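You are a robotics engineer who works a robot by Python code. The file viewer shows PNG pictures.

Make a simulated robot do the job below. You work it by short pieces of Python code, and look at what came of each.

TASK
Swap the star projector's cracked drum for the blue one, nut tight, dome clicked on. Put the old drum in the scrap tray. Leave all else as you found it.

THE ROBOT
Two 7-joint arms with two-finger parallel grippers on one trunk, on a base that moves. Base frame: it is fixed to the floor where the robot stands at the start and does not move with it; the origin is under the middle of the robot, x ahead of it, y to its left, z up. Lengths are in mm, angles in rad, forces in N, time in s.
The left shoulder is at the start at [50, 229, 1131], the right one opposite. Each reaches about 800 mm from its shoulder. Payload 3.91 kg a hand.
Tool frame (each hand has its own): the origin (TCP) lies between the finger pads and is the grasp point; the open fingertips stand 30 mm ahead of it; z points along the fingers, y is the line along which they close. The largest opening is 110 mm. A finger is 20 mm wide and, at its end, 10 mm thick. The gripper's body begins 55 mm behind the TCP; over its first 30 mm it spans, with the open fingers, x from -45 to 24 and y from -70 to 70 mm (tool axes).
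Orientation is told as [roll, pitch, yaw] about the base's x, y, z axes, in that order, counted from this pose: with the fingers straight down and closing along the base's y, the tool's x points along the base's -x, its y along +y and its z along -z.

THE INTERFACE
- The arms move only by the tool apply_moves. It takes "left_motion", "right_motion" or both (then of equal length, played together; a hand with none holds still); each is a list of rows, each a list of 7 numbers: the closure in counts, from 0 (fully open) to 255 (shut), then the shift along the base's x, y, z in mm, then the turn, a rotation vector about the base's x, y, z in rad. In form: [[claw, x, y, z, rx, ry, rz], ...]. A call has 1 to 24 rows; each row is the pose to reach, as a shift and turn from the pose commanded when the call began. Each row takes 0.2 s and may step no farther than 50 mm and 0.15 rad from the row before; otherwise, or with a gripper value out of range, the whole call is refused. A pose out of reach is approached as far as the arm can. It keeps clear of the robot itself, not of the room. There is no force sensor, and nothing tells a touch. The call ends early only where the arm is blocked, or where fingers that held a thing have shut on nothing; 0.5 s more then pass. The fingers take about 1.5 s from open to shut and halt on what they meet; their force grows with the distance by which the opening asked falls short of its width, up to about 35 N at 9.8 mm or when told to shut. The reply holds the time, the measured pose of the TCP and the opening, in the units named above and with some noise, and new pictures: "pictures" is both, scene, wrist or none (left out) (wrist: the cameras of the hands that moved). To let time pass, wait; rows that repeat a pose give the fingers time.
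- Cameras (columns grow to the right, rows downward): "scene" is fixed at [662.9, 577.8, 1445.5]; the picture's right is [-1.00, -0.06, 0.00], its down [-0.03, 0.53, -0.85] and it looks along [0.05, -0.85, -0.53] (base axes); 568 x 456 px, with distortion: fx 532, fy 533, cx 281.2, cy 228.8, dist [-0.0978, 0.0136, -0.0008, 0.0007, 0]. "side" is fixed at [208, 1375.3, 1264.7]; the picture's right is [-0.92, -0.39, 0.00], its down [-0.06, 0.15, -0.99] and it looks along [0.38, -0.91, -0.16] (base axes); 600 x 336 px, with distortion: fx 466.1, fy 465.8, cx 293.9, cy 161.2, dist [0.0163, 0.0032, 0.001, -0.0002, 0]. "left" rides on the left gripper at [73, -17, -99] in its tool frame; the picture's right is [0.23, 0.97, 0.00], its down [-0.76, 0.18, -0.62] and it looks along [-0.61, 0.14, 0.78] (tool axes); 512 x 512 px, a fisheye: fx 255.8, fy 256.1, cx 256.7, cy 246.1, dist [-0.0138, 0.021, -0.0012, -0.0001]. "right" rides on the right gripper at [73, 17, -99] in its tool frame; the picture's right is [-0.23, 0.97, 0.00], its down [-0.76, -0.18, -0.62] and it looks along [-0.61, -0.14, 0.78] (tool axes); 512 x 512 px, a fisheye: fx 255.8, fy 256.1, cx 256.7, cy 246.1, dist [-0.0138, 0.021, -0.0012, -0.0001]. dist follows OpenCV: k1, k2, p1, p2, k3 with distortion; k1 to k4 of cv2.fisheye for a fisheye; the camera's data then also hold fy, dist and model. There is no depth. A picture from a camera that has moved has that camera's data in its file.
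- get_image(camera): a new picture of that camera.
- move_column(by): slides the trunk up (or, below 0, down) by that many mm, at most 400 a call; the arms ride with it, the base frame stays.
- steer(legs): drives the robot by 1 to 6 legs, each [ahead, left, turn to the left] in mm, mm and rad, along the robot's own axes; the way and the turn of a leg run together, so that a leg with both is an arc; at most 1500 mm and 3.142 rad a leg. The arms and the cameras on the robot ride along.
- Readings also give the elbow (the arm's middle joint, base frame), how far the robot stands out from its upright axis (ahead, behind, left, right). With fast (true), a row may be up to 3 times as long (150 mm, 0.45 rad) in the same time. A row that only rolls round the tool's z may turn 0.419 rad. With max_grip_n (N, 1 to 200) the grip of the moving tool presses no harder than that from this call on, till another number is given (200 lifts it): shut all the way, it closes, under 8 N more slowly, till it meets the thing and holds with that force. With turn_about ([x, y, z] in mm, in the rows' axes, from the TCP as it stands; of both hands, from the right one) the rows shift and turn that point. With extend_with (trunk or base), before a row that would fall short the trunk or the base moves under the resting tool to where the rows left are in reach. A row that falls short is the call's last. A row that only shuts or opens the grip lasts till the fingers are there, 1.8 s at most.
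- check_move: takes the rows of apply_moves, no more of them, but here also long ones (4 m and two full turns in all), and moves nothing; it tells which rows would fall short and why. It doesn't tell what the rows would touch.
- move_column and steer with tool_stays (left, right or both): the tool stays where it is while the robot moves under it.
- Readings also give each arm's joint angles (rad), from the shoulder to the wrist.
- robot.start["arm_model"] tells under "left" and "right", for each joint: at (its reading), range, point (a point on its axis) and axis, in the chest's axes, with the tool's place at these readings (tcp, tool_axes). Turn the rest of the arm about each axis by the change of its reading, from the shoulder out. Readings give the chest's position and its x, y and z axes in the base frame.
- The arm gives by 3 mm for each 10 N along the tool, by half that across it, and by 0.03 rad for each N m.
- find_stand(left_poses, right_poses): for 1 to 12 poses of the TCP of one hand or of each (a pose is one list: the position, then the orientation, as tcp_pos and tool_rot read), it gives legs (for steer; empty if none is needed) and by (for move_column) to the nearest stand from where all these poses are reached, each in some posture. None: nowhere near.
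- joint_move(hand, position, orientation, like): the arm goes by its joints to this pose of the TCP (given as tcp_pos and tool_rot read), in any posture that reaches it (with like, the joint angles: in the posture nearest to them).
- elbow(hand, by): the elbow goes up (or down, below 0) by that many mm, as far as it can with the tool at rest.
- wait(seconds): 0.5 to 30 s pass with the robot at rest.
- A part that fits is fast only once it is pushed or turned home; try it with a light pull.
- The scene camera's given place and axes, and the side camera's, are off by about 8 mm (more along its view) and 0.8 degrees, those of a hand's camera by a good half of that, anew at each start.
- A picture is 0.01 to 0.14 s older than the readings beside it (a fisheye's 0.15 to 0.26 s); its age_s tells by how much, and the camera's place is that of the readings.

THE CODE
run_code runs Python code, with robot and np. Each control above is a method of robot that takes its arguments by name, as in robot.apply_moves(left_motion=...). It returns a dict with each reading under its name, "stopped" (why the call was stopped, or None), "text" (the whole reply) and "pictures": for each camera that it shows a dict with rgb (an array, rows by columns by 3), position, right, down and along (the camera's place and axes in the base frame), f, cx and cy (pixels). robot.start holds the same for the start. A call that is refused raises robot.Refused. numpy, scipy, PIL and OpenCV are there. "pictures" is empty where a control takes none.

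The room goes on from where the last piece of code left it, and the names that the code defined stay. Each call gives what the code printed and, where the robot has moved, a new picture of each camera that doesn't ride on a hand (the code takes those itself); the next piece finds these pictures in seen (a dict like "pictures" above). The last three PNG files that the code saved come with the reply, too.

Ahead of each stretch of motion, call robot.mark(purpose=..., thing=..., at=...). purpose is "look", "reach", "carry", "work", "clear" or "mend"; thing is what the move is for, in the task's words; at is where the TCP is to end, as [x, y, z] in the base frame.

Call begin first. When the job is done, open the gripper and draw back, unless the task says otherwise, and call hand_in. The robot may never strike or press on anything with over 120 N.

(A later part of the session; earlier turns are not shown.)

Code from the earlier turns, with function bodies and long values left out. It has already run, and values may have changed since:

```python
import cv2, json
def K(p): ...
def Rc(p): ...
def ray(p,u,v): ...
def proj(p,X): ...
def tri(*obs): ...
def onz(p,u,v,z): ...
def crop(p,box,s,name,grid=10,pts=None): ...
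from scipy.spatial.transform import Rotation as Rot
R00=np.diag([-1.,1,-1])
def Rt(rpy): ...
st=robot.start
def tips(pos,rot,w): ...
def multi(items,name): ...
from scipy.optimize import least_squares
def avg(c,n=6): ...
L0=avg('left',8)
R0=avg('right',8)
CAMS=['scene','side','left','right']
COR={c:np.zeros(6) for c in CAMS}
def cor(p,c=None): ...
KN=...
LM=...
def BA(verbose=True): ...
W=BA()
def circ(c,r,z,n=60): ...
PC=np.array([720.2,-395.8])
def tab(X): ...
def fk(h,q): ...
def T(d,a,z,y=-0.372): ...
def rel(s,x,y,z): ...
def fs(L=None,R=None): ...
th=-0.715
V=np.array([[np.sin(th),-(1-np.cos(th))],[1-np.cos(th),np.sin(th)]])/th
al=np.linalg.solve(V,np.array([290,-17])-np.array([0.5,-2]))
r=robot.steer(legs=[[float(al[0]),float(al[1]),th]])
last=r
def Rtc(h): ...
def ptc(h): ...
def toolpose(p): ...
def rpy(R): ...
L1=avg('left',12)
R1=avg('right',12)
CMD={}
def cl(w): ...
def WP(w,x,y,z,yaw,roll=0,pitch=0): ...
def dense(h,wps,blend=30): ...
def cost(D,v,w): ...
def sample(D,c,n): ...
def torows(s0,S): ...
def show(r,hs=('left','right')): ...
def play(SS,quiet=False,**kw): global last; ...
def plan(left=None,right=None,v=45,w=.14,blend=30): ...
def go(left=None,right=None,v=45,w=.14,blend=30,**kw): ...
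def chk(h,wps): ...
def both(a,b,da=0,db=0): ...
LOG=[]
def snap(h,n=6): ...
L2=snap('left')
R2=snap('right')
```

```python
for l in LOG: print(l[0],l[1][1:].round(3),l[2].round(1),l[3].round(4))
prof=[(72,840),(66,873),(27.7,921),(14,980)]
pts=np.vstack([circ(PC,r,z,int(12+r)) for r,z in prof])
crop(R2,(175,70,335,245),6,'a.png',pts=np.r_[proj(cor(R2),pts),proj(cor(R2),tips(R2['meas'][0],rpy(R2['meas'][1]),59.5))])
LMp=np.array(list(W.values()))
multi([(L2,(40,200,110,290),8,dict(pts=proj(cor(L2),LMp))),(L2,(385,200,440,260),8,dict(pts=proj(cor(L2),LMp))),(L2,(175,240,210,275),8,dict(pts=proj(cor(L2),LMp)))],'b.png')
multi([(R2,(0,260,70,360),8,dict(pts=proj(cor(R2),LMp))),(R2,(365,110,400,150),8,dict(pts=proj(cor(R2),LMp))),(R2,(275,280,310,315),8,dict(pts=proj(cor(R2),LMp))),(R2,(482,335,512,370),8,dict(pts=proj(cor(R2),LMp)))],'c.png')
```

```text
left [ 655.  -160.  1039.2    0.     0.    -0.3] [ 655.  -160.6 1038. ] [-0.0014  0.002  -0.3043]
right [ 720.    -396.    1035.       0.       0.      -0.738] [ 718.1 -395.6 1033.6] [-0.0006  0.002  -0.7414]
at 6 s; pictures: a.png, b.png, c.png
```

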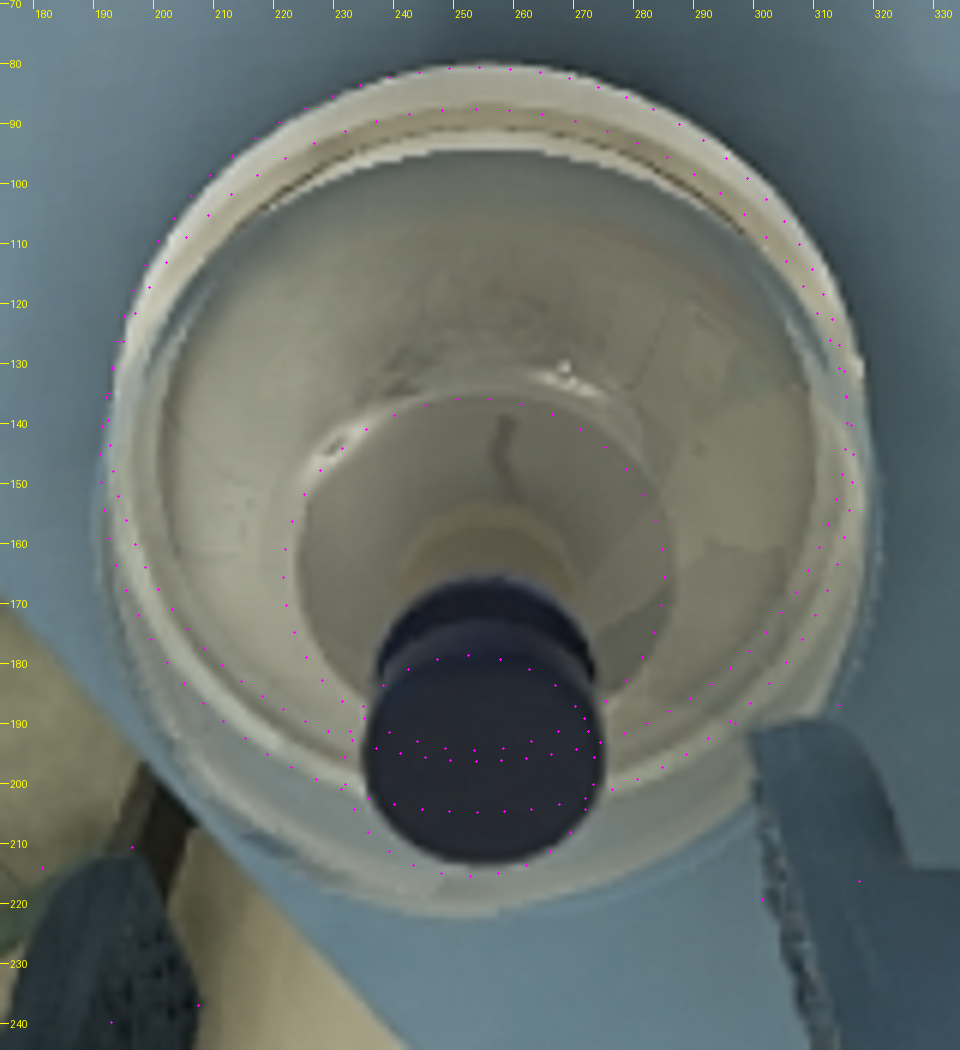

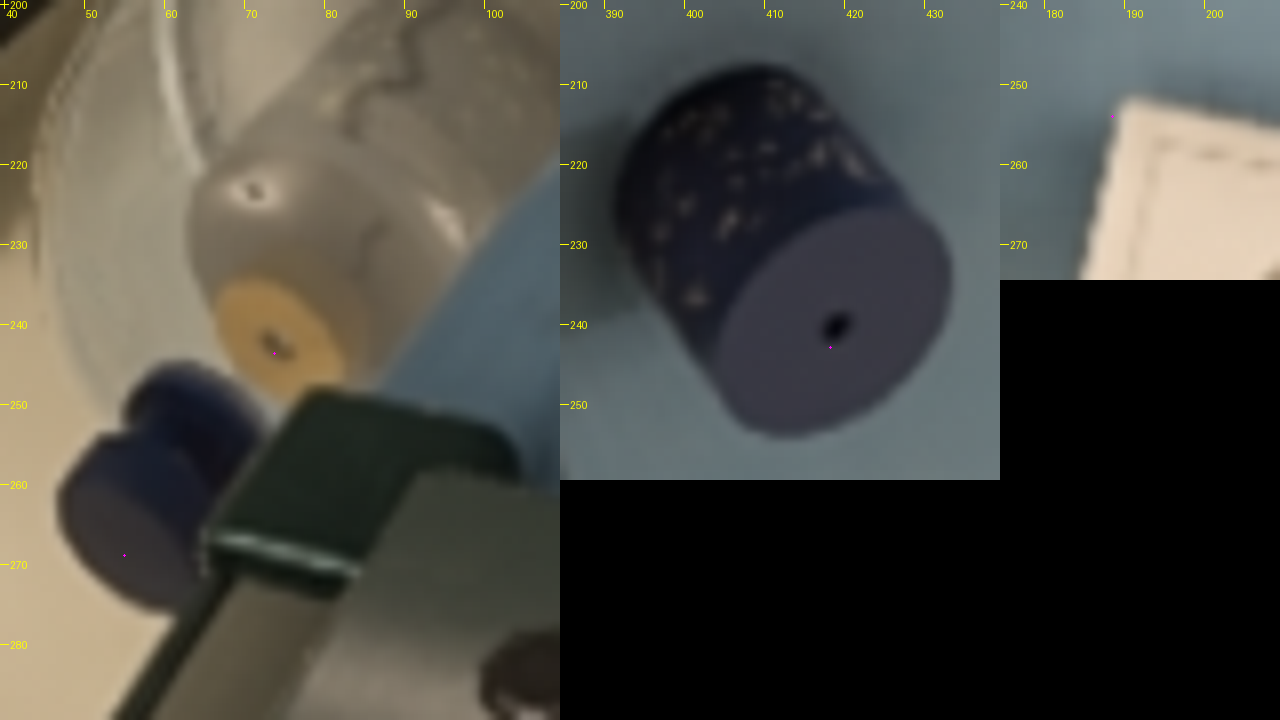

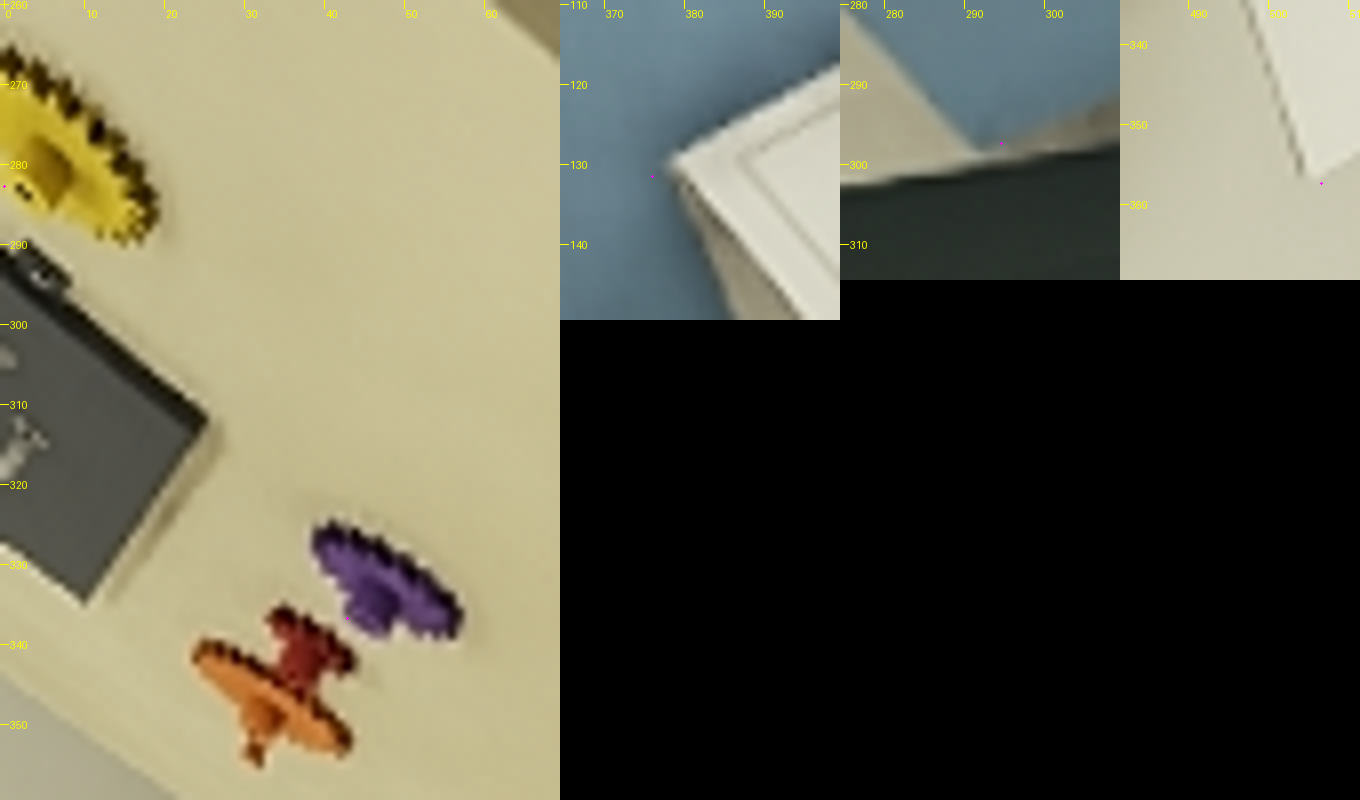

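```python
from scipy.ndimage import map_coordinates, gaussian_filter
def rays(p,uv):
    uv=np.atleast_2d(np.array(uv,float))
    f=cv2.fisheye.undistortPoints if p['model']=='fisheye' else cv2.undistortPoints
    q=f(uv[:,None,:].copy(),K(p),np.array(p['dist'],float))[:,0];d=np.c_[q,np.ones(len(q))]@Rc(p).T
    return d/np.linalg.norm(d,axis=1)[:,None]
def back(p,uv,z):
    d=rays(p,uv);return p['position']+d*((z-p['position'][2])/d[:,2])[:,None]
def edges(p,c,r,z,rng=2.5,n=72,keep=None,thr=3,pc=None):
    pc=pc or cor(p);a=proj(pc,circ(c,r,z,n));t=np.roll(a,-1,0)-np.roll(a,1,0);nn=np.c_[t[:,1],-t[:,0]];nn/=np.linalg.norm(nn,axis=1)[:,None]
    s=np.arange(-rng,rng+.01,.1);im=[gaussian_filter(p['rgb'][...,k].astype(float),.6) for k in range(3)];out=[]
    Q=a[:,None,:]+s[None,:,None]*nn[:,None,:]
    g=np.sqrt(sum(np.gradient(map_coordinates(i,[Q[...,1],Q[...,0]],order=3),.1,axis=1)**2 for i in im))
    for i in range(n):
        if keep and not keep(*a[i]):continue
        j=g[i].argmax()
        if 1<j<len(s)-2 and g[i,j]>thr: out.append(Q[i,j])
    return np.array(out)
def fitc(p,e,z,r=None,pc=None):
    X=back(pc or cor(p),e,z)[:,:2];c0=X.mean(0)
    f=lambda x:np.linalg.norm(X-x[:2],axis=1)-(x[2] if r is None else r)
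    s=least_squares(f,np.r_[c0,10],loss='cauchy',f_scale=.15);return np.r_[s.x[:2],s.x[2] if r is None else r,np.median(abs(s.fun)),len(X)].round(2)
# tool-fixed known points
KT=[]
for p,X,uv,s in KN[:8]:
    h=p['cam'];R=Rt(st[h+'_tool_rot']);KT.append((h,R.T@(X-np.array(st[h+'_tcp_pos'])),uv,s))
KW=KN[8:]
def toolcam(h,c=None):
    p=dict(L0 if h=='left' else R0);p['position']=ptc(h);p['right'],p['down'],p['along']=Rtc(h).T;return cor(p,c)
CE=[] # (pic, edges, cx name, cy name, r name, z name)
VAR={'px':720.,'py':-396.,'rk':14.5,'zk':980.,'rd':27.7,'zd':921.}
AX=[] # (pic,u,v,sigma,xname,yname,zname)
PRI=[]
def BA(verbose=True):
    names=list(LM);X0=[tri(*[(cor(o[0]),o[1],o[2]) for o in LM[n]])[0] for n in names]
    sig={'scene':[6,6,10,.01,.01,.01],'side':[6,6,10,.01,.01,.01],'left':[3,3,4,.006,.006,.006],'right':[3,3,4,.006,.006,.006]}
    pics={}
    for p in [o[0] for n in names for o in LM[n]]+[k[0] for k in KW+CE+AX]: pics[id(p)]=p
    hp=[i for i,p in pics.items() if p['cam'] in('left','right')];ns=np.array([.7,.7,.7,.0012,.0012,.0012])
    n1=24+6*len(hp);n2=n1+3*len(names);vn=list(VAR)
    def res(x,pr=False):
        C={c:x[6*i:6*i+6]*sig[c] for i,c in enumerate(CAMS)};r=[x[:n1]];V=dict(zip(vn,x[n2:]))
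        Q={i:cor(p,C[p['cam']]+(x[24+6*hp.index(i):30+6*hp.index(i)]*ns if i in hp else 0)) for i,p in pics.items()}
        TCm={h:toolcam(h,C[h]) for h in('left','right')}
        for h,X,uv,s in KT:
            e=proj(TCm[h],X)[0]-uv;r.append(e/s)
            if pr:print('kt',h,e.round(1),end='; ')
        for p,X,uv,s in KW:
            e=proj(Q[id(p)],X)[0]-uv;r.append(e/s)
            if pr:print('kw',p['cam'],e.round(1),end='; ')
        for j,n in enumerate(names):
            X=x[n1+3*j:n1+3+3*j]
            if pr:print('\n',n,X.round(1),end=' ')
            for o in LM[n]:
                e=proj(Q[id(o[0])],X)[0]-o[1:3];r.append(e/(o[3] if len(o)>3 else .5))
                if pr:print(o[0]['cam'],e.round(1),end=' ')
        for p,u,v,s,a,b,c in AX:
            e=proj(Q[id(p)],[V[a],V[b],V[c]])[0]-(u,v);r.append(e/s)
            if pr:print('\nax',p['cam'],c,e.round(1),end='')
        for p,e,a,b,rr,z in CE:
            q=Q[id(p)];X=back(q,e,V[z]);d=(np.linalg.norm(X[:,:2]-(V[a],V[b]),axis=1)-V[rr])*q['f']/np.linalg.norm(X-q['position'],axis=1)
            r.append(np.tanh(d/.6)*.6/(.25*np.sqrt(len(e)/6)))
            if pr:print('\nce',p['cam'],rr,z,len(e),np.mean(d).round(2),np.median(abs(d)).round(2),end='')
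        for f in PRI:r.append([f(V)])
        if pr is not None:
            for i,p in pics.items():p['fit']={k:v for k,v in Q[i].items() if k!='fit'}
        return np.concatenate(r)
    s=least_squares(lambda x:res(x,None),np.r_[np.zeros(n1),np.ravel(X0),[VAR[k] for k in vn]]+np.r_[np.concatenate([COR[c]/sig[c] for c in CAMS]),np.zeros(n2-24+len(vn))],loss='soft_l1',f_scale=2,max_nfev=40)
    res(s.x,verbose);sd=np.sqrt(np.diag(np.linalg.pinv(s.jac.T@s.jac)))
    for i,c in enumerate(CAMS): COR[c]=s.x[6*i:6*i+6]*sig[c]; print('\n',c,COR[c].round(4),end='')
    VAR.update(zip(vn,s.x[n2:]));print('\n',{k:(round(float(VAR[k]),2),round(float(sd[n2+i]),2)) for i,k in enumerate(vn)})
    return {n:s.x[n1+3*j:n1+3+3*j] for j,n in enumerate(names)}
VAR['zn']=933.
for o in LM.pop('knob')+[(L2,55.3,267.7)]: AX.append((*o,.5,'px','py','zk'))
for o in LM.pop('nut')+[(L2,74.2,242.6)]: AX.append((*o,.4,'px','py','zn'))
LM['blue'].append((L2,419,240.2,.3));LM['card1']+=[(L2,189.8,251.5),(R2,378.2,129.5)];LM['card2'].append((R2,505,357.3))
LM['ygear'].append((R2,2.4,283.3));LM['pgear'].append((R2,45,337));LM['tfar'].append((R2,292,298.5))
e=edges(R2,PC+[0,1],14.5,980,keep=lambda u,v:v>193);print(fitc(R2,e,980));CE.append((R2,e,'px','py','rk','zk'))
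e2=edges(R2,PC+[0,1],27.7,921,keep=lambda u,v:150<v<184);print(fitc(R2,e2,921));CE.append((R2,e2,'px','py','rd','zd'))
PRI.append(lambda V:(V['zn']-V['zd']-12)/1.5)
VAR['px'],VAR['py'],VAR['rk']=fitc(R2,e,980)[:3]
W=BA()
X=np.array([VAR['px'],VAR['py'],VAR['zk']])
def intool(p,X):
    q=p['fit'];c=(np.array(X)-q['position'])@Rc(q);t=toolcam(p['cam']);return t['position']+Rc(t)@c
print(intool(R2,X))
```

```text
[ 720.86 -394.05   13.57    0.06   27.  ]
[ 720.95 -393.77   27.57    0.12   28.  ]
kt left [ 0.4 -0.3]; kt left [-0.  0.]; kt left [-0.4  0.5]; kt left [ 0.3 -0.3]; kt right [0.1 0.9]; kt right [ 0.  -0.2]; kt right [-0.3 -0.5]; kt right [ 0.  -0.2]; kw scene [ 0.4 -0.2]; kw scene [-0.6 -0.3]; kw side [ 0.1 -0. ]; kw side [ 0.1 -0.3]; kw side [0.1 0. ]; kw right [1.  1.2]; 
 tc [ 348.9 -370.5  816.1] scene [-0.1  0.7] side [0.2 0.2] left [-0.8 -0.1] right [0.3 0.1] 
 yc [ 286.7 -669.3  844.5] scene [0. 0.] side [-0. -0.] right [-0.  0.] 
 ygear [ 343.2 -961.6  869.2] scene [-0.  -0.2] side [-0.2  0.3] right [ 0.1 -0.1] right [-0.2  0.1] 
 pgear [  466.  -1168.5   868.2] scene [-0.  -0.1] side [-0.4  0.1] right [-0.  -0.2] right [-0.1  0. ] 
 blue [801.2  78.1 869.9] scene [0.1 0.1] side [0.1 0. ] left [-0.   0.1] 
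 card1 [ 835.9 -287.6  820.9] scene [0.2 0.4] side [-0.2 -0.1] left [-0.1  0.6] right [-0.2 -0.1] 
 card2 [ 976.9 -337.3 1081.3] scene [ 0.1 -0.2] side [-0.2  0.1] right [-0.  -0.1] 
 card3 [975.4 110.1 820.9] scene [ 0. -0.] side [-0. -0.] 
 tfar [ 954.3 -608.1  812.2] scene [-0.1 -0.1] side [0.9 0.3] right [0.2 0.1] 
ax scene zk [ 0.  -0.3]
ax side zk [-0.1 -0.3]
ax left zk [ 0.3 -0.3]
ax left zk [-0. -0.]
ax scene zn [-0.   0.1]
ax side zn [ 0.  -0.3]
ax left zn [ 0.1 -0. ]
ax left zn [-0.  -0.1]
ce right rk zk 27 0.02 0.1
ce right rd zd 28 0.0 0.1
 scene [ 9.6527  6.2417  0.7212 -0.0086  0.0095  0.0018]
 side [ 5.0065 -6.4667 -2.8803  0.0003  0.0036  0.0033]
 left [ 1.0239  0.6607 -4.0171  0.0025 -0.0039  0.0026]
 right [ 2.87   -4.4794 -1.7993 -0.005   0.005  -0.0051]
 {'px': (719.98, 0.78), 'py': (-394.67, 0.86), 'rk': (13.6, 0.26), 'zk': (979.52, 1.16), 'rd': (27.64, 0.27), 'zd': (920.29, 1.84), 'zn': (932.9, 1.28)}
[-0.88739066  2.26458109 54.06588847]
at 6 s; pictures: none, as the robot has not moved
```

```python
PC=np.array([VAR['px'],VAR['py']])
robot.mark(purpose='reach',thing='dome',at=[721,-395,990])
go(right=[WP(44,721,-395,990.5,-.7378)],v=25)
R3=snap('right');print(LOG[-1][2:])
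def rel_circle(p,c,r,z,keep=None,rng=3):
    e=edges(p,c,r,z,keep=keep,rng=rng);f=fitc(p,e,z);e=edges(p,f[:2],f[2],z,keep=keep,rng=1.5);f=fitc(p,e,z)
    t,R=p['meas'];print('fit',f,'in tool',(R.T@(np.r_[f[:2],z]-t)).round(2),'base',(np.r_[f[:2],z]-t).round(2));return e,f
e,f=rel_circle(R3,PC,13.6,979.5,keep=lambda u,v:v>230)
crop(R3,(170,80,340,280),5,'a.png',pts=e)
```

```text
t 6.5 stopped None chest [287.9, -20.9, 1133.9]
right cmd [ 721.    -395.     990.5      0.       0.      -0.738] | pos [718.3, -395.2, 990.6] [-0.001, 0.001, -0.742] w 44.2 q [1.639, -0.035, -1.52, 0.812, -1.553, 1.653, -2.288] elb [420.2, -409.3, 1154.5]
["right joints allow a turn about the tool's z of: [5.236, -0.698]"]
(array([ 718.73183766, -394.85454398,  988.95220853]), array([-0.00027209,  0.00209092, -0.74230668]))
fit [ 717.76 -393.64   13.9     0.12   13.  ] in tool [1.52 0.24 9.46] base [-0.97  1.21 -9.45]
at 7 s; pictures: scene, side, a.png
```

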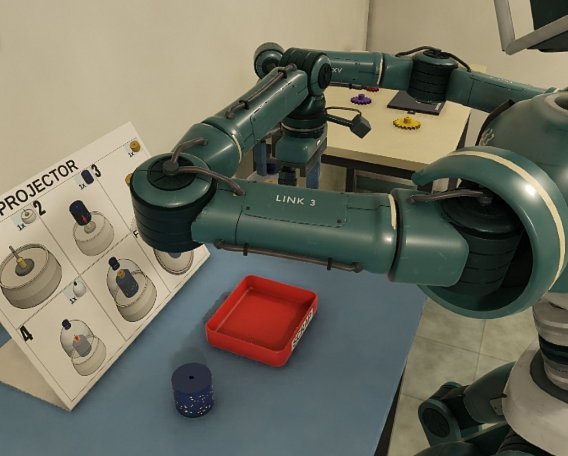

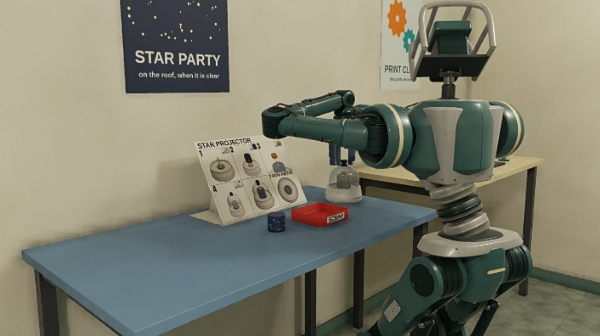

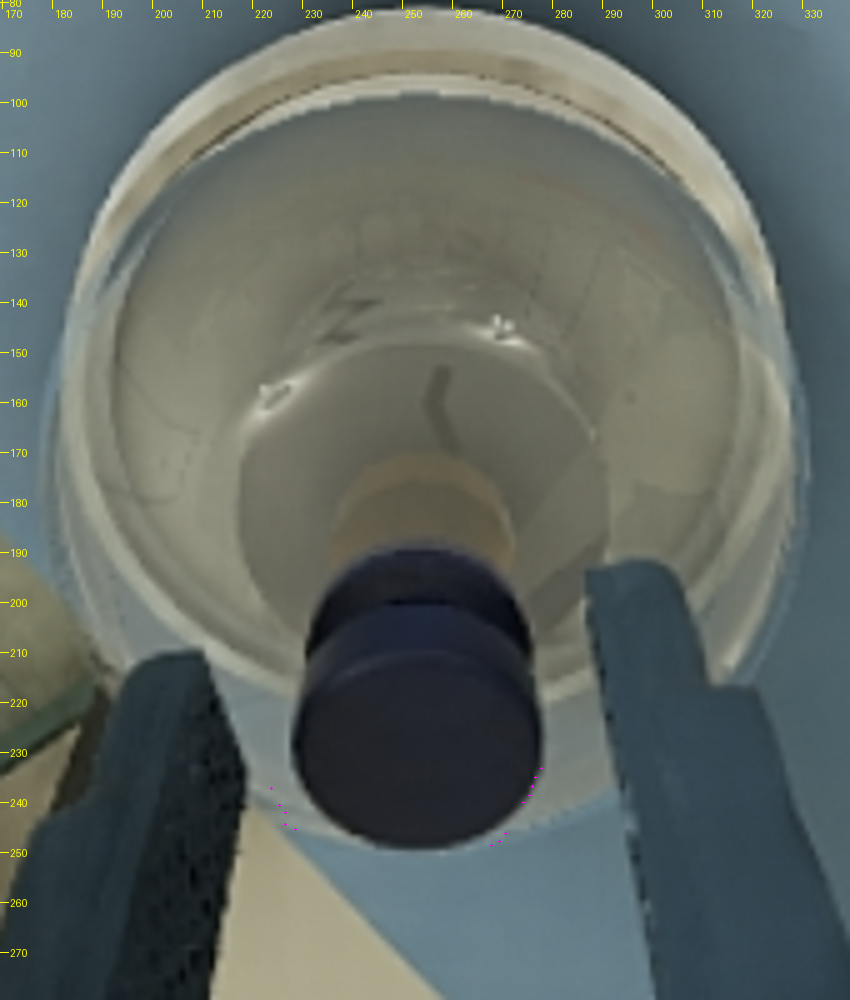

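```python
e,f=rel_circle(R3,PC,13.6,979.5,keep=lambda u,v:v>226,rng=7)
e2,f2=rel_circle(R3,f[:2],27.6,920.3,keep=lambda u,v:(165<v<200 and u<250) or (v<155 and 235<u<262) or (160<v<180),rng=3)
CE+=[(R3,e,'px','py','rk','zk'),(R3,e2,'px','py','rd','zd')]
KT+=[('right',np.array([10,-22,30]),(210.3,209.3),.8),('right',np.array([-10,-22,30]),(219,235),.8),('right',np.array([10,22,30]),(286.3,193.6),.8)]
W=BA(False);print(intool(R3,[VAR['px'],VAR['py'],VAR['zk']]))
crop(R3,(170,80,340,280),5,'a.png',pts=np.r_[e,e2,proj(toolcam('right'),[k[1] for k in KT[-3:]])])
```

```text
fit [ 717.85 -390.88   12.91    0.08   41.  ] in tool [3.32 2.34 9.46] base [-0.88  3.97 -9.45]
fit [ 718.72 -391.93   26.66    0.12   29.  ] in tool [ 1.84  2.17 68.66] base [ -0.01   2.92 -68.65]

 scene [ 9.8322  5.5386  1.0646 -0.0098  0.0095  0.0013]
 side [ 5.5472 -7.9968 -2.5041 -0.0009  0.0033  0.0033]
 left [ 0.7567  0.739  -3.9443  0.0032 -0.0023  0.0031]
 right [ 2.6491 -4.4489 -1.7228 -0.0042  0.0062 -0.005 ]
 {'px': (719.88, 0.65), 'py': (-394.28, 0.8), 'rk': (13.47, 0.17), 'zk': (978.9, 1.13), 'rd': (27.7, 0.27), 'zd': (919.01, 1.8), 'zn': (932.27, 1.25)}
[ 0.29279192  1.52524414 10.88859   ]
at 7 s; pictures: a.png
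```

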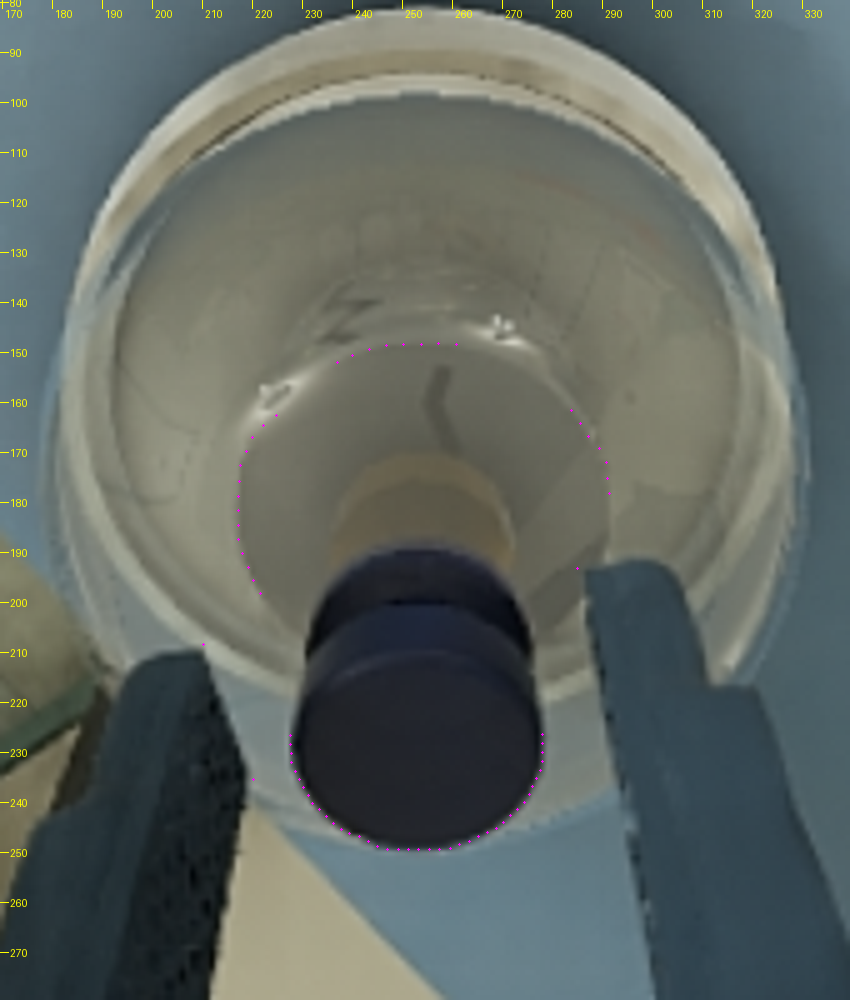

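```python
def grip(h,w,**kw):
    s=CMD[h].copy();s[0]=cl(w);return play({h:np.array([s])},**kw)
robot.mark(purpose='reach',thing='dome',at=[721,-394,990])
play({'right':np.array([WP(38,721.8,-393.4,990,-.7378),WP(0,721.8,-393.4,990,-.7378)])})
R4=snap('right');L4=snap('left');D4=avg('side');print(LOG[-2][2:])
robot.mark(purpose='work',thing='dome',at=[721,-394,1002])
go(right=[WP(0,721.8,-393.4,1002,-.7378)],v=4)
R5=snap('right');L5=snap('left');D5=avg('side');print(LOG[-2][2:])
multi([(R4,(160,70,350,280),3.5),(R5,(160,70,350,280),3.5)],'a.png')
multi([(L2,(30,145,160,290),4),(L4,(30,145,160,290),4),(L5,(30,145,160,290),4)],'b.png')
multi([(D4,(315,140,375,210),9),(D5,(315,140,375,210),9)],'c.png')
```

```text
t 7.2 stopped None chest [287.9, -20.9, 1133.9]
right cmd [ 721.8   -393.4    990.       0.       0.      -0.738] | pos [720.2, -393.1, 990.7] [-0.001, 0.001, -0.742] w 27.0 q [1.639, -0.042, -1.52, 0.805, -1.553, 1.653, -2.288] elb [418.6, -406.4, 1156.7]
["right joints allow a turn about the tool's z of: [5.236, -0.698]"]
(array([ 719.3469505 , -393.83153816,  989.68687085]), array([ 0.00042347,  0.00145265, -0.7419511 ]))
t 8.4 stopped None chest [287.9, -20.8, 1133.9]
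right cmd [ 721.8   -393.4   1002.       0.       0.      -0.738] | pos [722.2, -392.9, 1001.8] [-0.001, 0.001, -0.742] w 27.1 q [1.66, -0.056, -1.513, 0.777, -1.546, 1.672, -2.3] elb [420.7, -403.1, 1160.7]
["right joints allow a turn about the tool's z of: [5.236, -0.698]"]
(array([ 722.55252648, -393.52046513, 1001.74469172]), array([-0.00099787,  0.00099137, -0.74086868]))
at 8 s; pictures: scene, side, a.png, b.png, c.png
```

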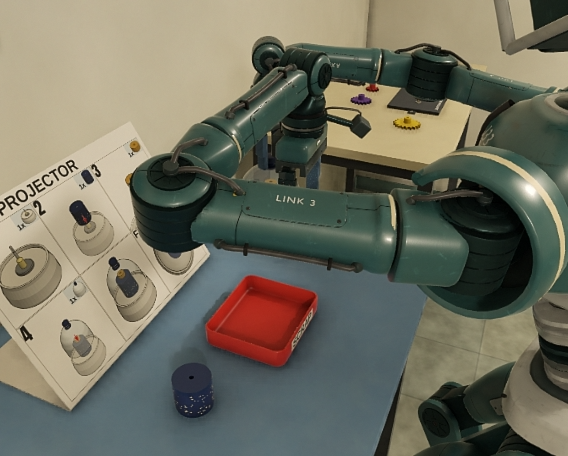

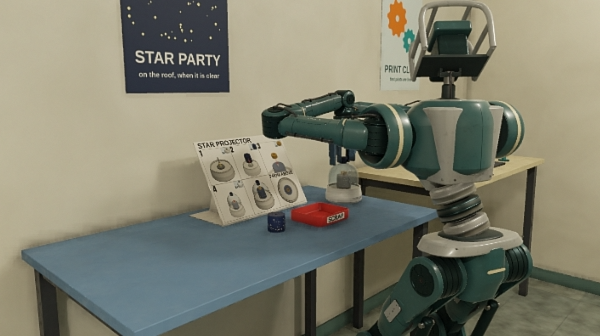

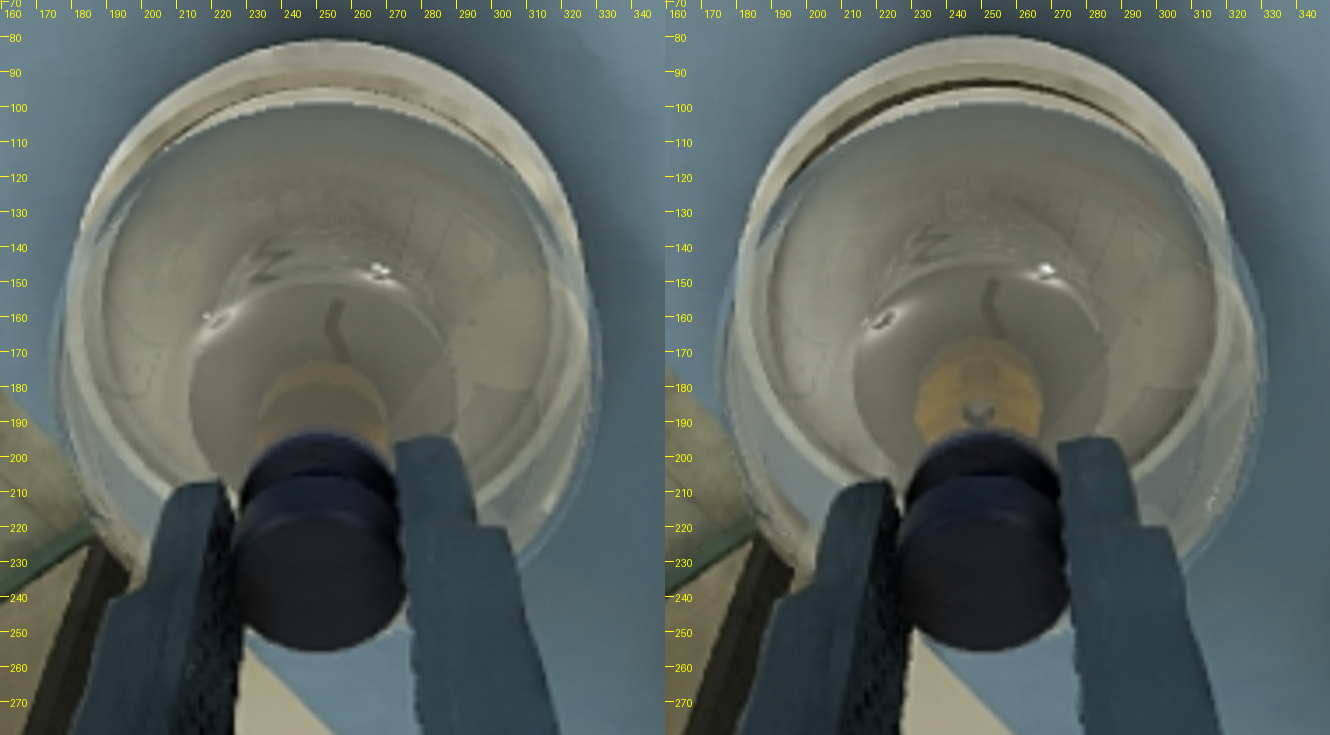

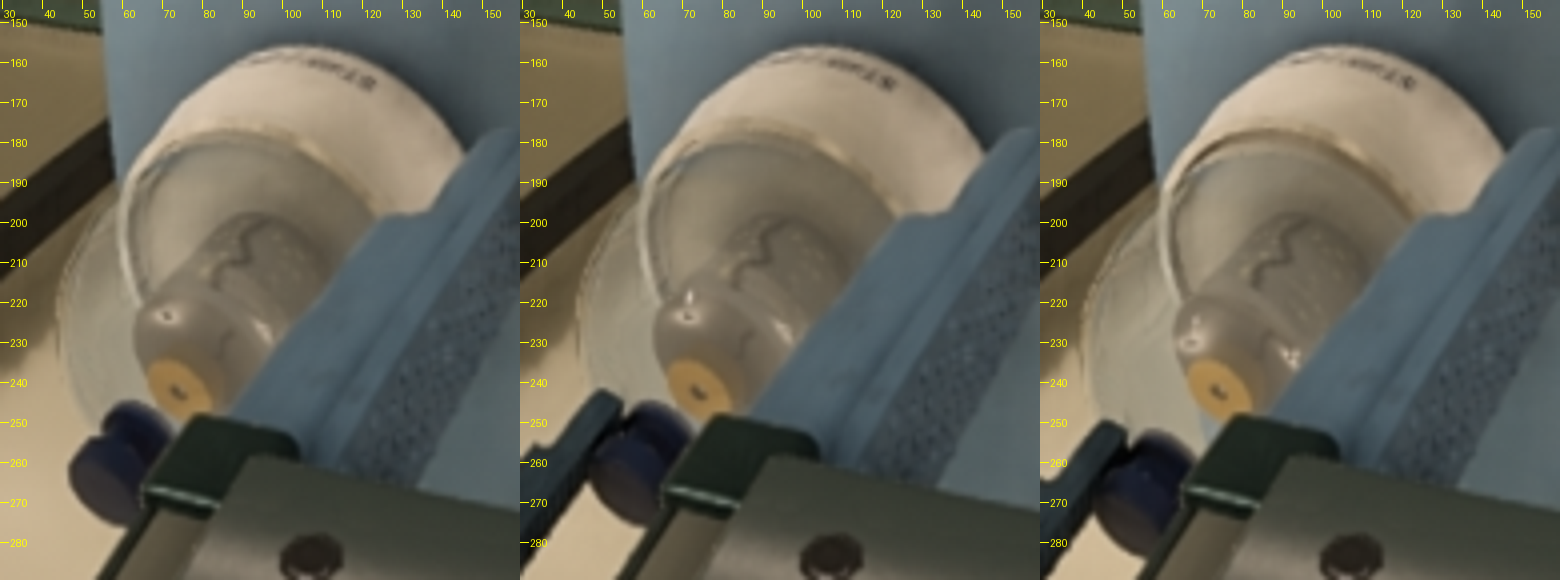

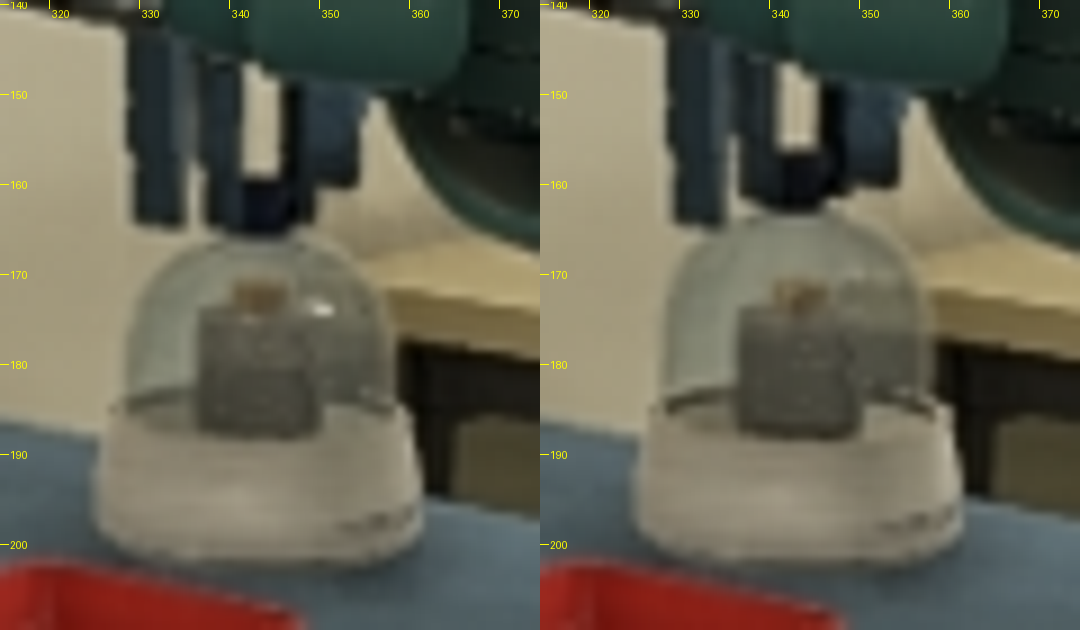

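```python
YD=-.7378
robot.mark(purpose='carry',thing='dome',at=[535,-335,942])
go(right=[WP(0,720.5,-393.6,1085,YD),WP(0,535,-335,1085,YD),WP(0,535,-335,955,YD)],v=40,blend=22)
R6=snap('right');L6=snap('left');D6=avg('side');S6=avg('scene');print(LOG[-2][2:])
crop(R6,(0,0,512,512),2,'a.png',grid=50)
pts=np.vstack([circ(PC,66,874),circ(PC,61,866)])
crop(L6,(20,0,220,290),4,'b.png',pts=proj(cor(L6),pts))
crop(D6,(315,140,420,215),9,'c.png')
```

```text
t 11.1 stopped None chest [287.3, -20.0, 1131.2]
right cmd [ 535.    -335.     955.       0.       0.      -0.738] | pos [533.9, -336.0, 954.8] [-0.001, 0.001, -0.742] w 27.1 q [1.625, 0.506, -1.585, 1.932, -1.52, 1.566, -1.714] elb [289.8, -511.2, 1145.0]
["right joints allow a turn about the tool's z of: [4.712, -1.222]"]
(array([ 531.71451579, -335.39163788,  954.67293392]), array([-0.00165037,  0.00075734, -0.74105501]))
at 11 s; pictures: scene, side, a.png, b.png, c.png
```

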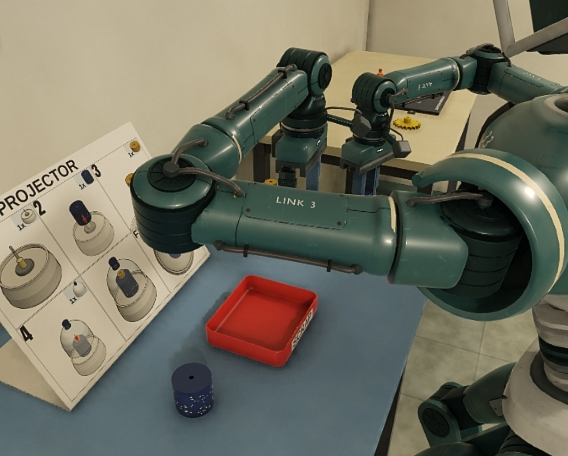

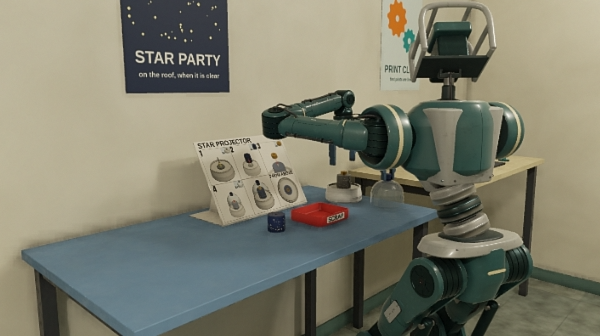

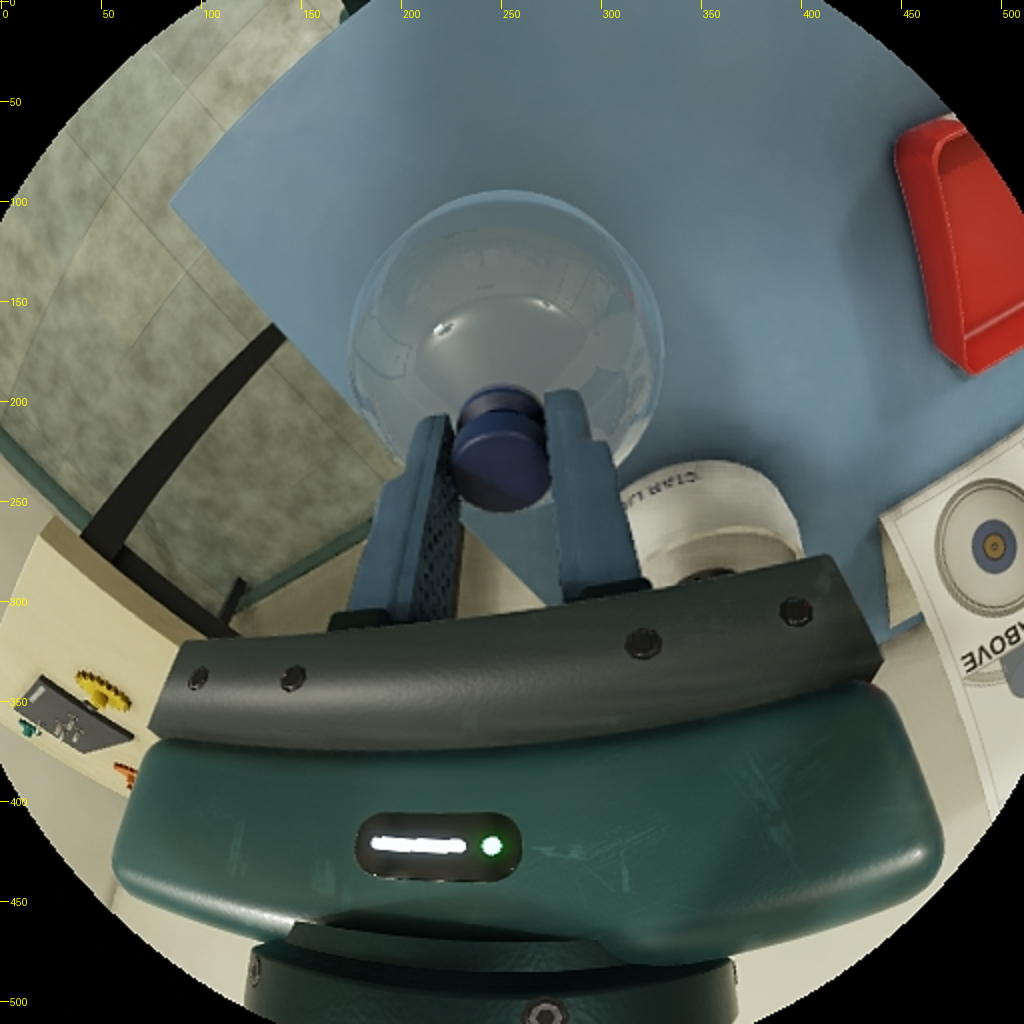

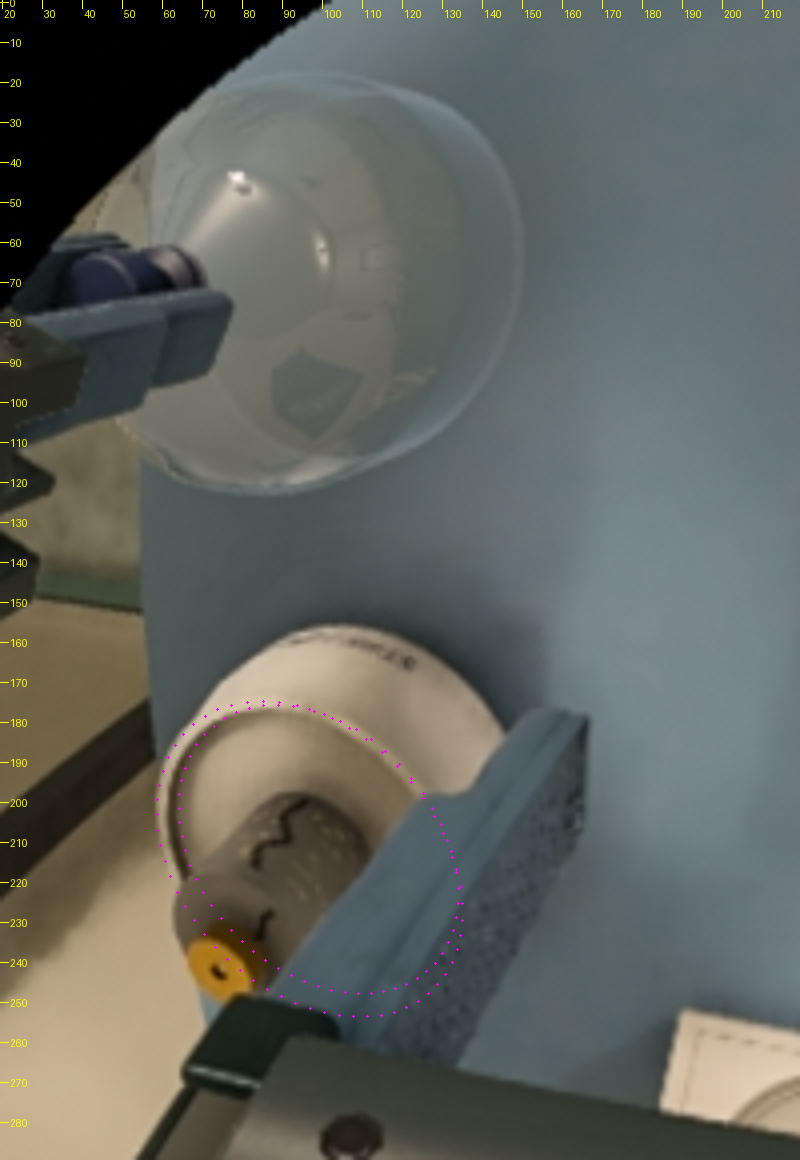

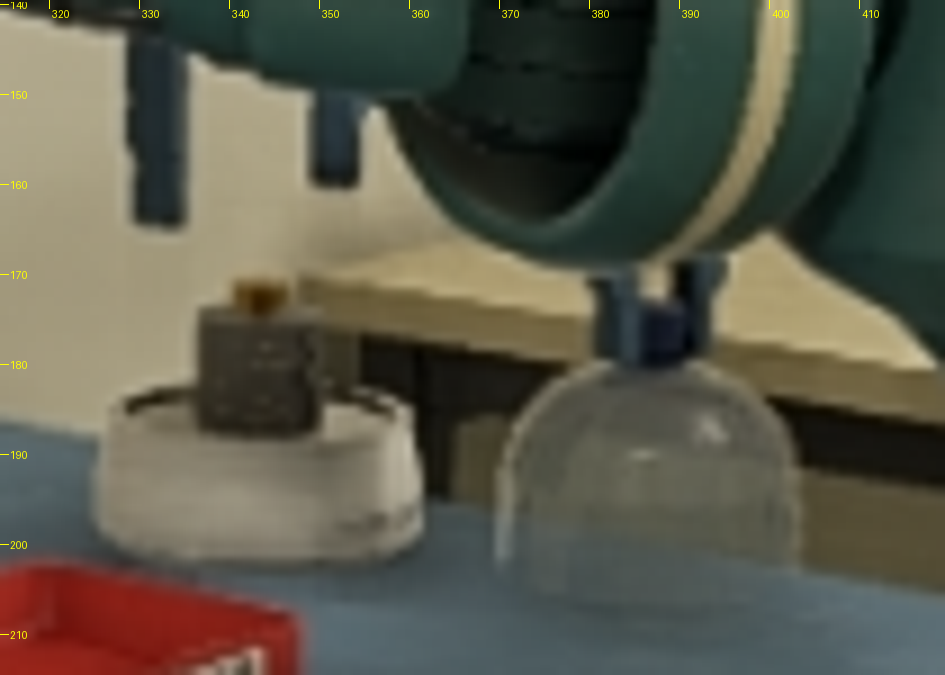

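```python
dc=np.array([533,-335.7])
for z in(824,828,832,836):
    e=edges(L6,dc,61.5,z,rng=4,keep=lambda u,v:u>125,thr=1.5)
    print(z,np.round(np.linalg.norm(back(cor(L6),[(150.5,62),(140,31),(139,98)],z)[:,:2]-dc,axis=1),1),np.round(np.linalg.norm(back(cor(R6),[(252,94)],z)[:,:2]-dc,axis=1),1),np.linalg.norm(back(cor(D6),[(386,208.3)],z)[:,:2]-dc,axis=1))
LM['tc'].append((R6,84,101.5));LM['card1'].append((R6,440,257));LM['yc'].append((R6,19.5,268.5,1))
W=BA()
multi([(R6,(70,85,105,120),10),(R6,(425,240,460,275),10),(R6,(5,250,40,285),10)],'a.png')
```

```text
824 [58.2 62.1 59.8] [61.6] [49.0034348]
828 [59.8 62.8 60.9] [62.] [64.08065693]
832 [61.4 63.7 62. ] [62.3] [79.15859643]
836 [63.  64.5 63.1] [62.6] [94.23690895]
kt left [ 0.3 -0.2]; kt left [-0.  0.]; kt left [-0.4  0.5]; kt left [ 0.3 -0.3]; kt right [0.3 1.2]; kt right [0.1 0.1]; kt right [-0.3 -0.6]; kt right [ 0.  -0.2]; kt right [-0.1 -0.8]; kt right [1.4 0.4]; kt right [-1.3 -0.4]; kw scene [ 0.3 -0.3]; kw scene [-0.6 -0.4]; kw side [ 0.1 -0.1]; kw side [ 0.1 -0.4]; kw side [ 0.1 -0.1]; kw right [1.1 1. ]; 
 tc [ 348.9 -370.8  815.2] scene [-0.4  0.6] side [0.1 0.3] left [-0.9 -0.1] right [0.1 0.1] right [-0.1 -0.2] 
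 yc [ 286.4 -669.6  843.6] scene [-0. -0.] side [-0. -0.] right [-0.1  0.1] right [ 0.1 -0.7] 
 ygear [ 342.6 -961.2  867.9] scene [ 0.1 -0.1] side [-0.1  0.4] right [ 0.3 -0.2] right [-0.2  0.3] 
 pgear [  465.3 -1168.8   866.3] scene [ 0.1 -0.1] side [-0.3  0.1] right [ 0.1 -0.2] right [-0.1  0.2] 
 blue [800.9  79.2 869.8] scene [0.2 0.2] side [ 0.1 -0. ] left [-0.   0.1] 
 card1 [ 835.6 -286.2  819.4] scene [0.2 0.7] side [-0.2  0.1] left [0.2 0.5] right [-0.2 -0.5] right [-0.2  1.2] 
 card2 [ 977.1 -336.6 1080.5] scene [ 0.  -0.4] side [-0.2 -0. ] right [-0.1 -0.2] 
 card3 [975.1 110.9 820.3] scene [ 0. -0.] side [-0. -0.] 
 tfar [ 954.3 -607.6  810.6] scene [-0.2 -0.1] side [0.8 0.3] right [0.1 0. ] 
ax scene zk [ 0.1 -0.3]
ax side zk [-0.1 -0.3]
ax left zk [ 0.3 -0.3]
ax left zk [-0.  -0.1]
ax scene zn [0.  0.1]
ax side zn [ 0.  -0.3]
ax left zn [ 0.1 -0. ]
ax left zn [-0.  -0.1]
ce right rk zk 27 0.04 0.1
ce right rd zd 28 0.05 0.12
ce right rk zk 41 -2.48 2.88
ce right rd zd 29 -0.49 0.4
 scene [ 8.839   5.7038  0.5586 -0.0101  0.0104  0.0004]
 side [ 4.3411 -8.5552 -3.588  -0.0015  0.0038  0.0026]
 left [ 0.5497  0.8863 -3.9149  0.0042 -0.0011  0.0035]
 right [ 2.7156 -4.5579 -1.81   -0.005   0.0054 -0.0032]
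 {'px': (719.83, 0.66), 'py': (-394.01, 0.82), 'rk': (13.47, 0.17), 'zk': (978.46, 1.11), 'rd': (27.7, 0.27), 'zd': (918.66, 1.78), 'zn': (931.83, 1.24)}
at 11 s; pictures: a.png
```

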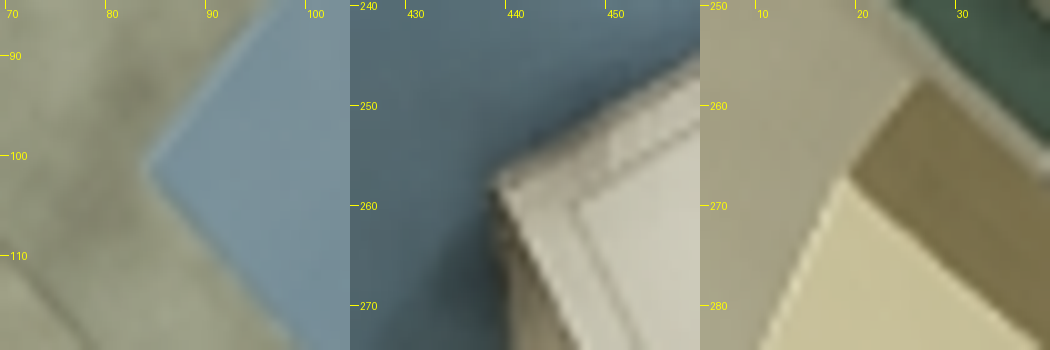

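```python
robot.mark(purpose='carry',thing='dome',at=[535,-335,941])
go(right=[WP(0,535,-335,941,YD)],v=6)
R7=snap('right');L7=snap('left');print(LOG[-2][2:])
robot.mark(purpose='clear',thing='dome',at=[535,-335,990])
grip('right',48)
R8=snap('right');L8=snap('left');print(LOG[-2][2:])
multi([(R6,(160,70,350,280),2.5),(R7,(160,70,350,280),2.5),(R8,(160,70,350,280),2.5)],'a.png')
multi([(L7,(20,0,180,140),4),(L8,(20,0,180,140),4)],'b.png')
robot.mark(purpose='reach',thing='nut',at=[720,-394,990])
go(right=[WP(48,535,-335,1000,YD),WP(48,720.5,-394,995,-3.88)],v=36,w=.4,blend=25,fast=True)
R9=snap('right');print(LOG[-1][2:])
crop(R9,(160,70,350,280),5,'c.png')
```

```text
t 12.2 stopped None chest [287.9, -20.8, 1132.9]
right cmd [ 535.    -335.     941.       0.       0.      -0.738] | pos [534.3, -334.8, 939.8] [-0.001, 0.001, -0.742] w 27.1 q [1.604, 0.501, -1.614, 1.929, -1.552, 1.536, -1.71] elb [290.8, -510.8, 1144.1]
["right joints allow a turn about the tool's z of: [4.712, -1.222]"]
(array([ 534.16837306, -334.29968977,  940.57144296]), array([-0.00019387,  0.00318297, -0.74050381]))
t 12.9 stopped None chest [287.9, -20.8, 1132.7]
right cmd [ 535.    -335.     941.       0.       0.      -0.738] | pos [534.3, -334.8, 939.7] [-0.001, 0.001, -0.742] w 48.1 q [1.604, 0.501, -1.613, 1.929, -1.552, 1.536, -1.71] elb [290.8, -510.8, 1144.1]
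["right joints allow a turn about the tool's z of: [4.712, -1.222]"]
(array([ 534.1800117 , -334.28966575,  940.57016736]), array([-0.00001906,  0.00315961, -0.74053208]))
t 15.5 stopped None chest [288.3, -21.0, 1131.2]
right cmd [ 720.5  -394.    995.      0.      0.     -3.88] | pos [721.5, -392.2, 995.0] [0.002, -0.003, 2.4] w 48.1 q [1.719, -0.058, -1.681, 0.78, -1.381, 1.597, 0.836] elb [419.8, -400.2, 1171.2]
["right joints allow a turn about the tool's z of: [2.094, -3.84]"]
(array([ 722.36190251, -393.91837583,  992.58203517]), array([ 0.00046996, -0.00123203,  2.3978994 ]))
at 16 s; pictures: scene, side, a.png, b.png, c.png
```

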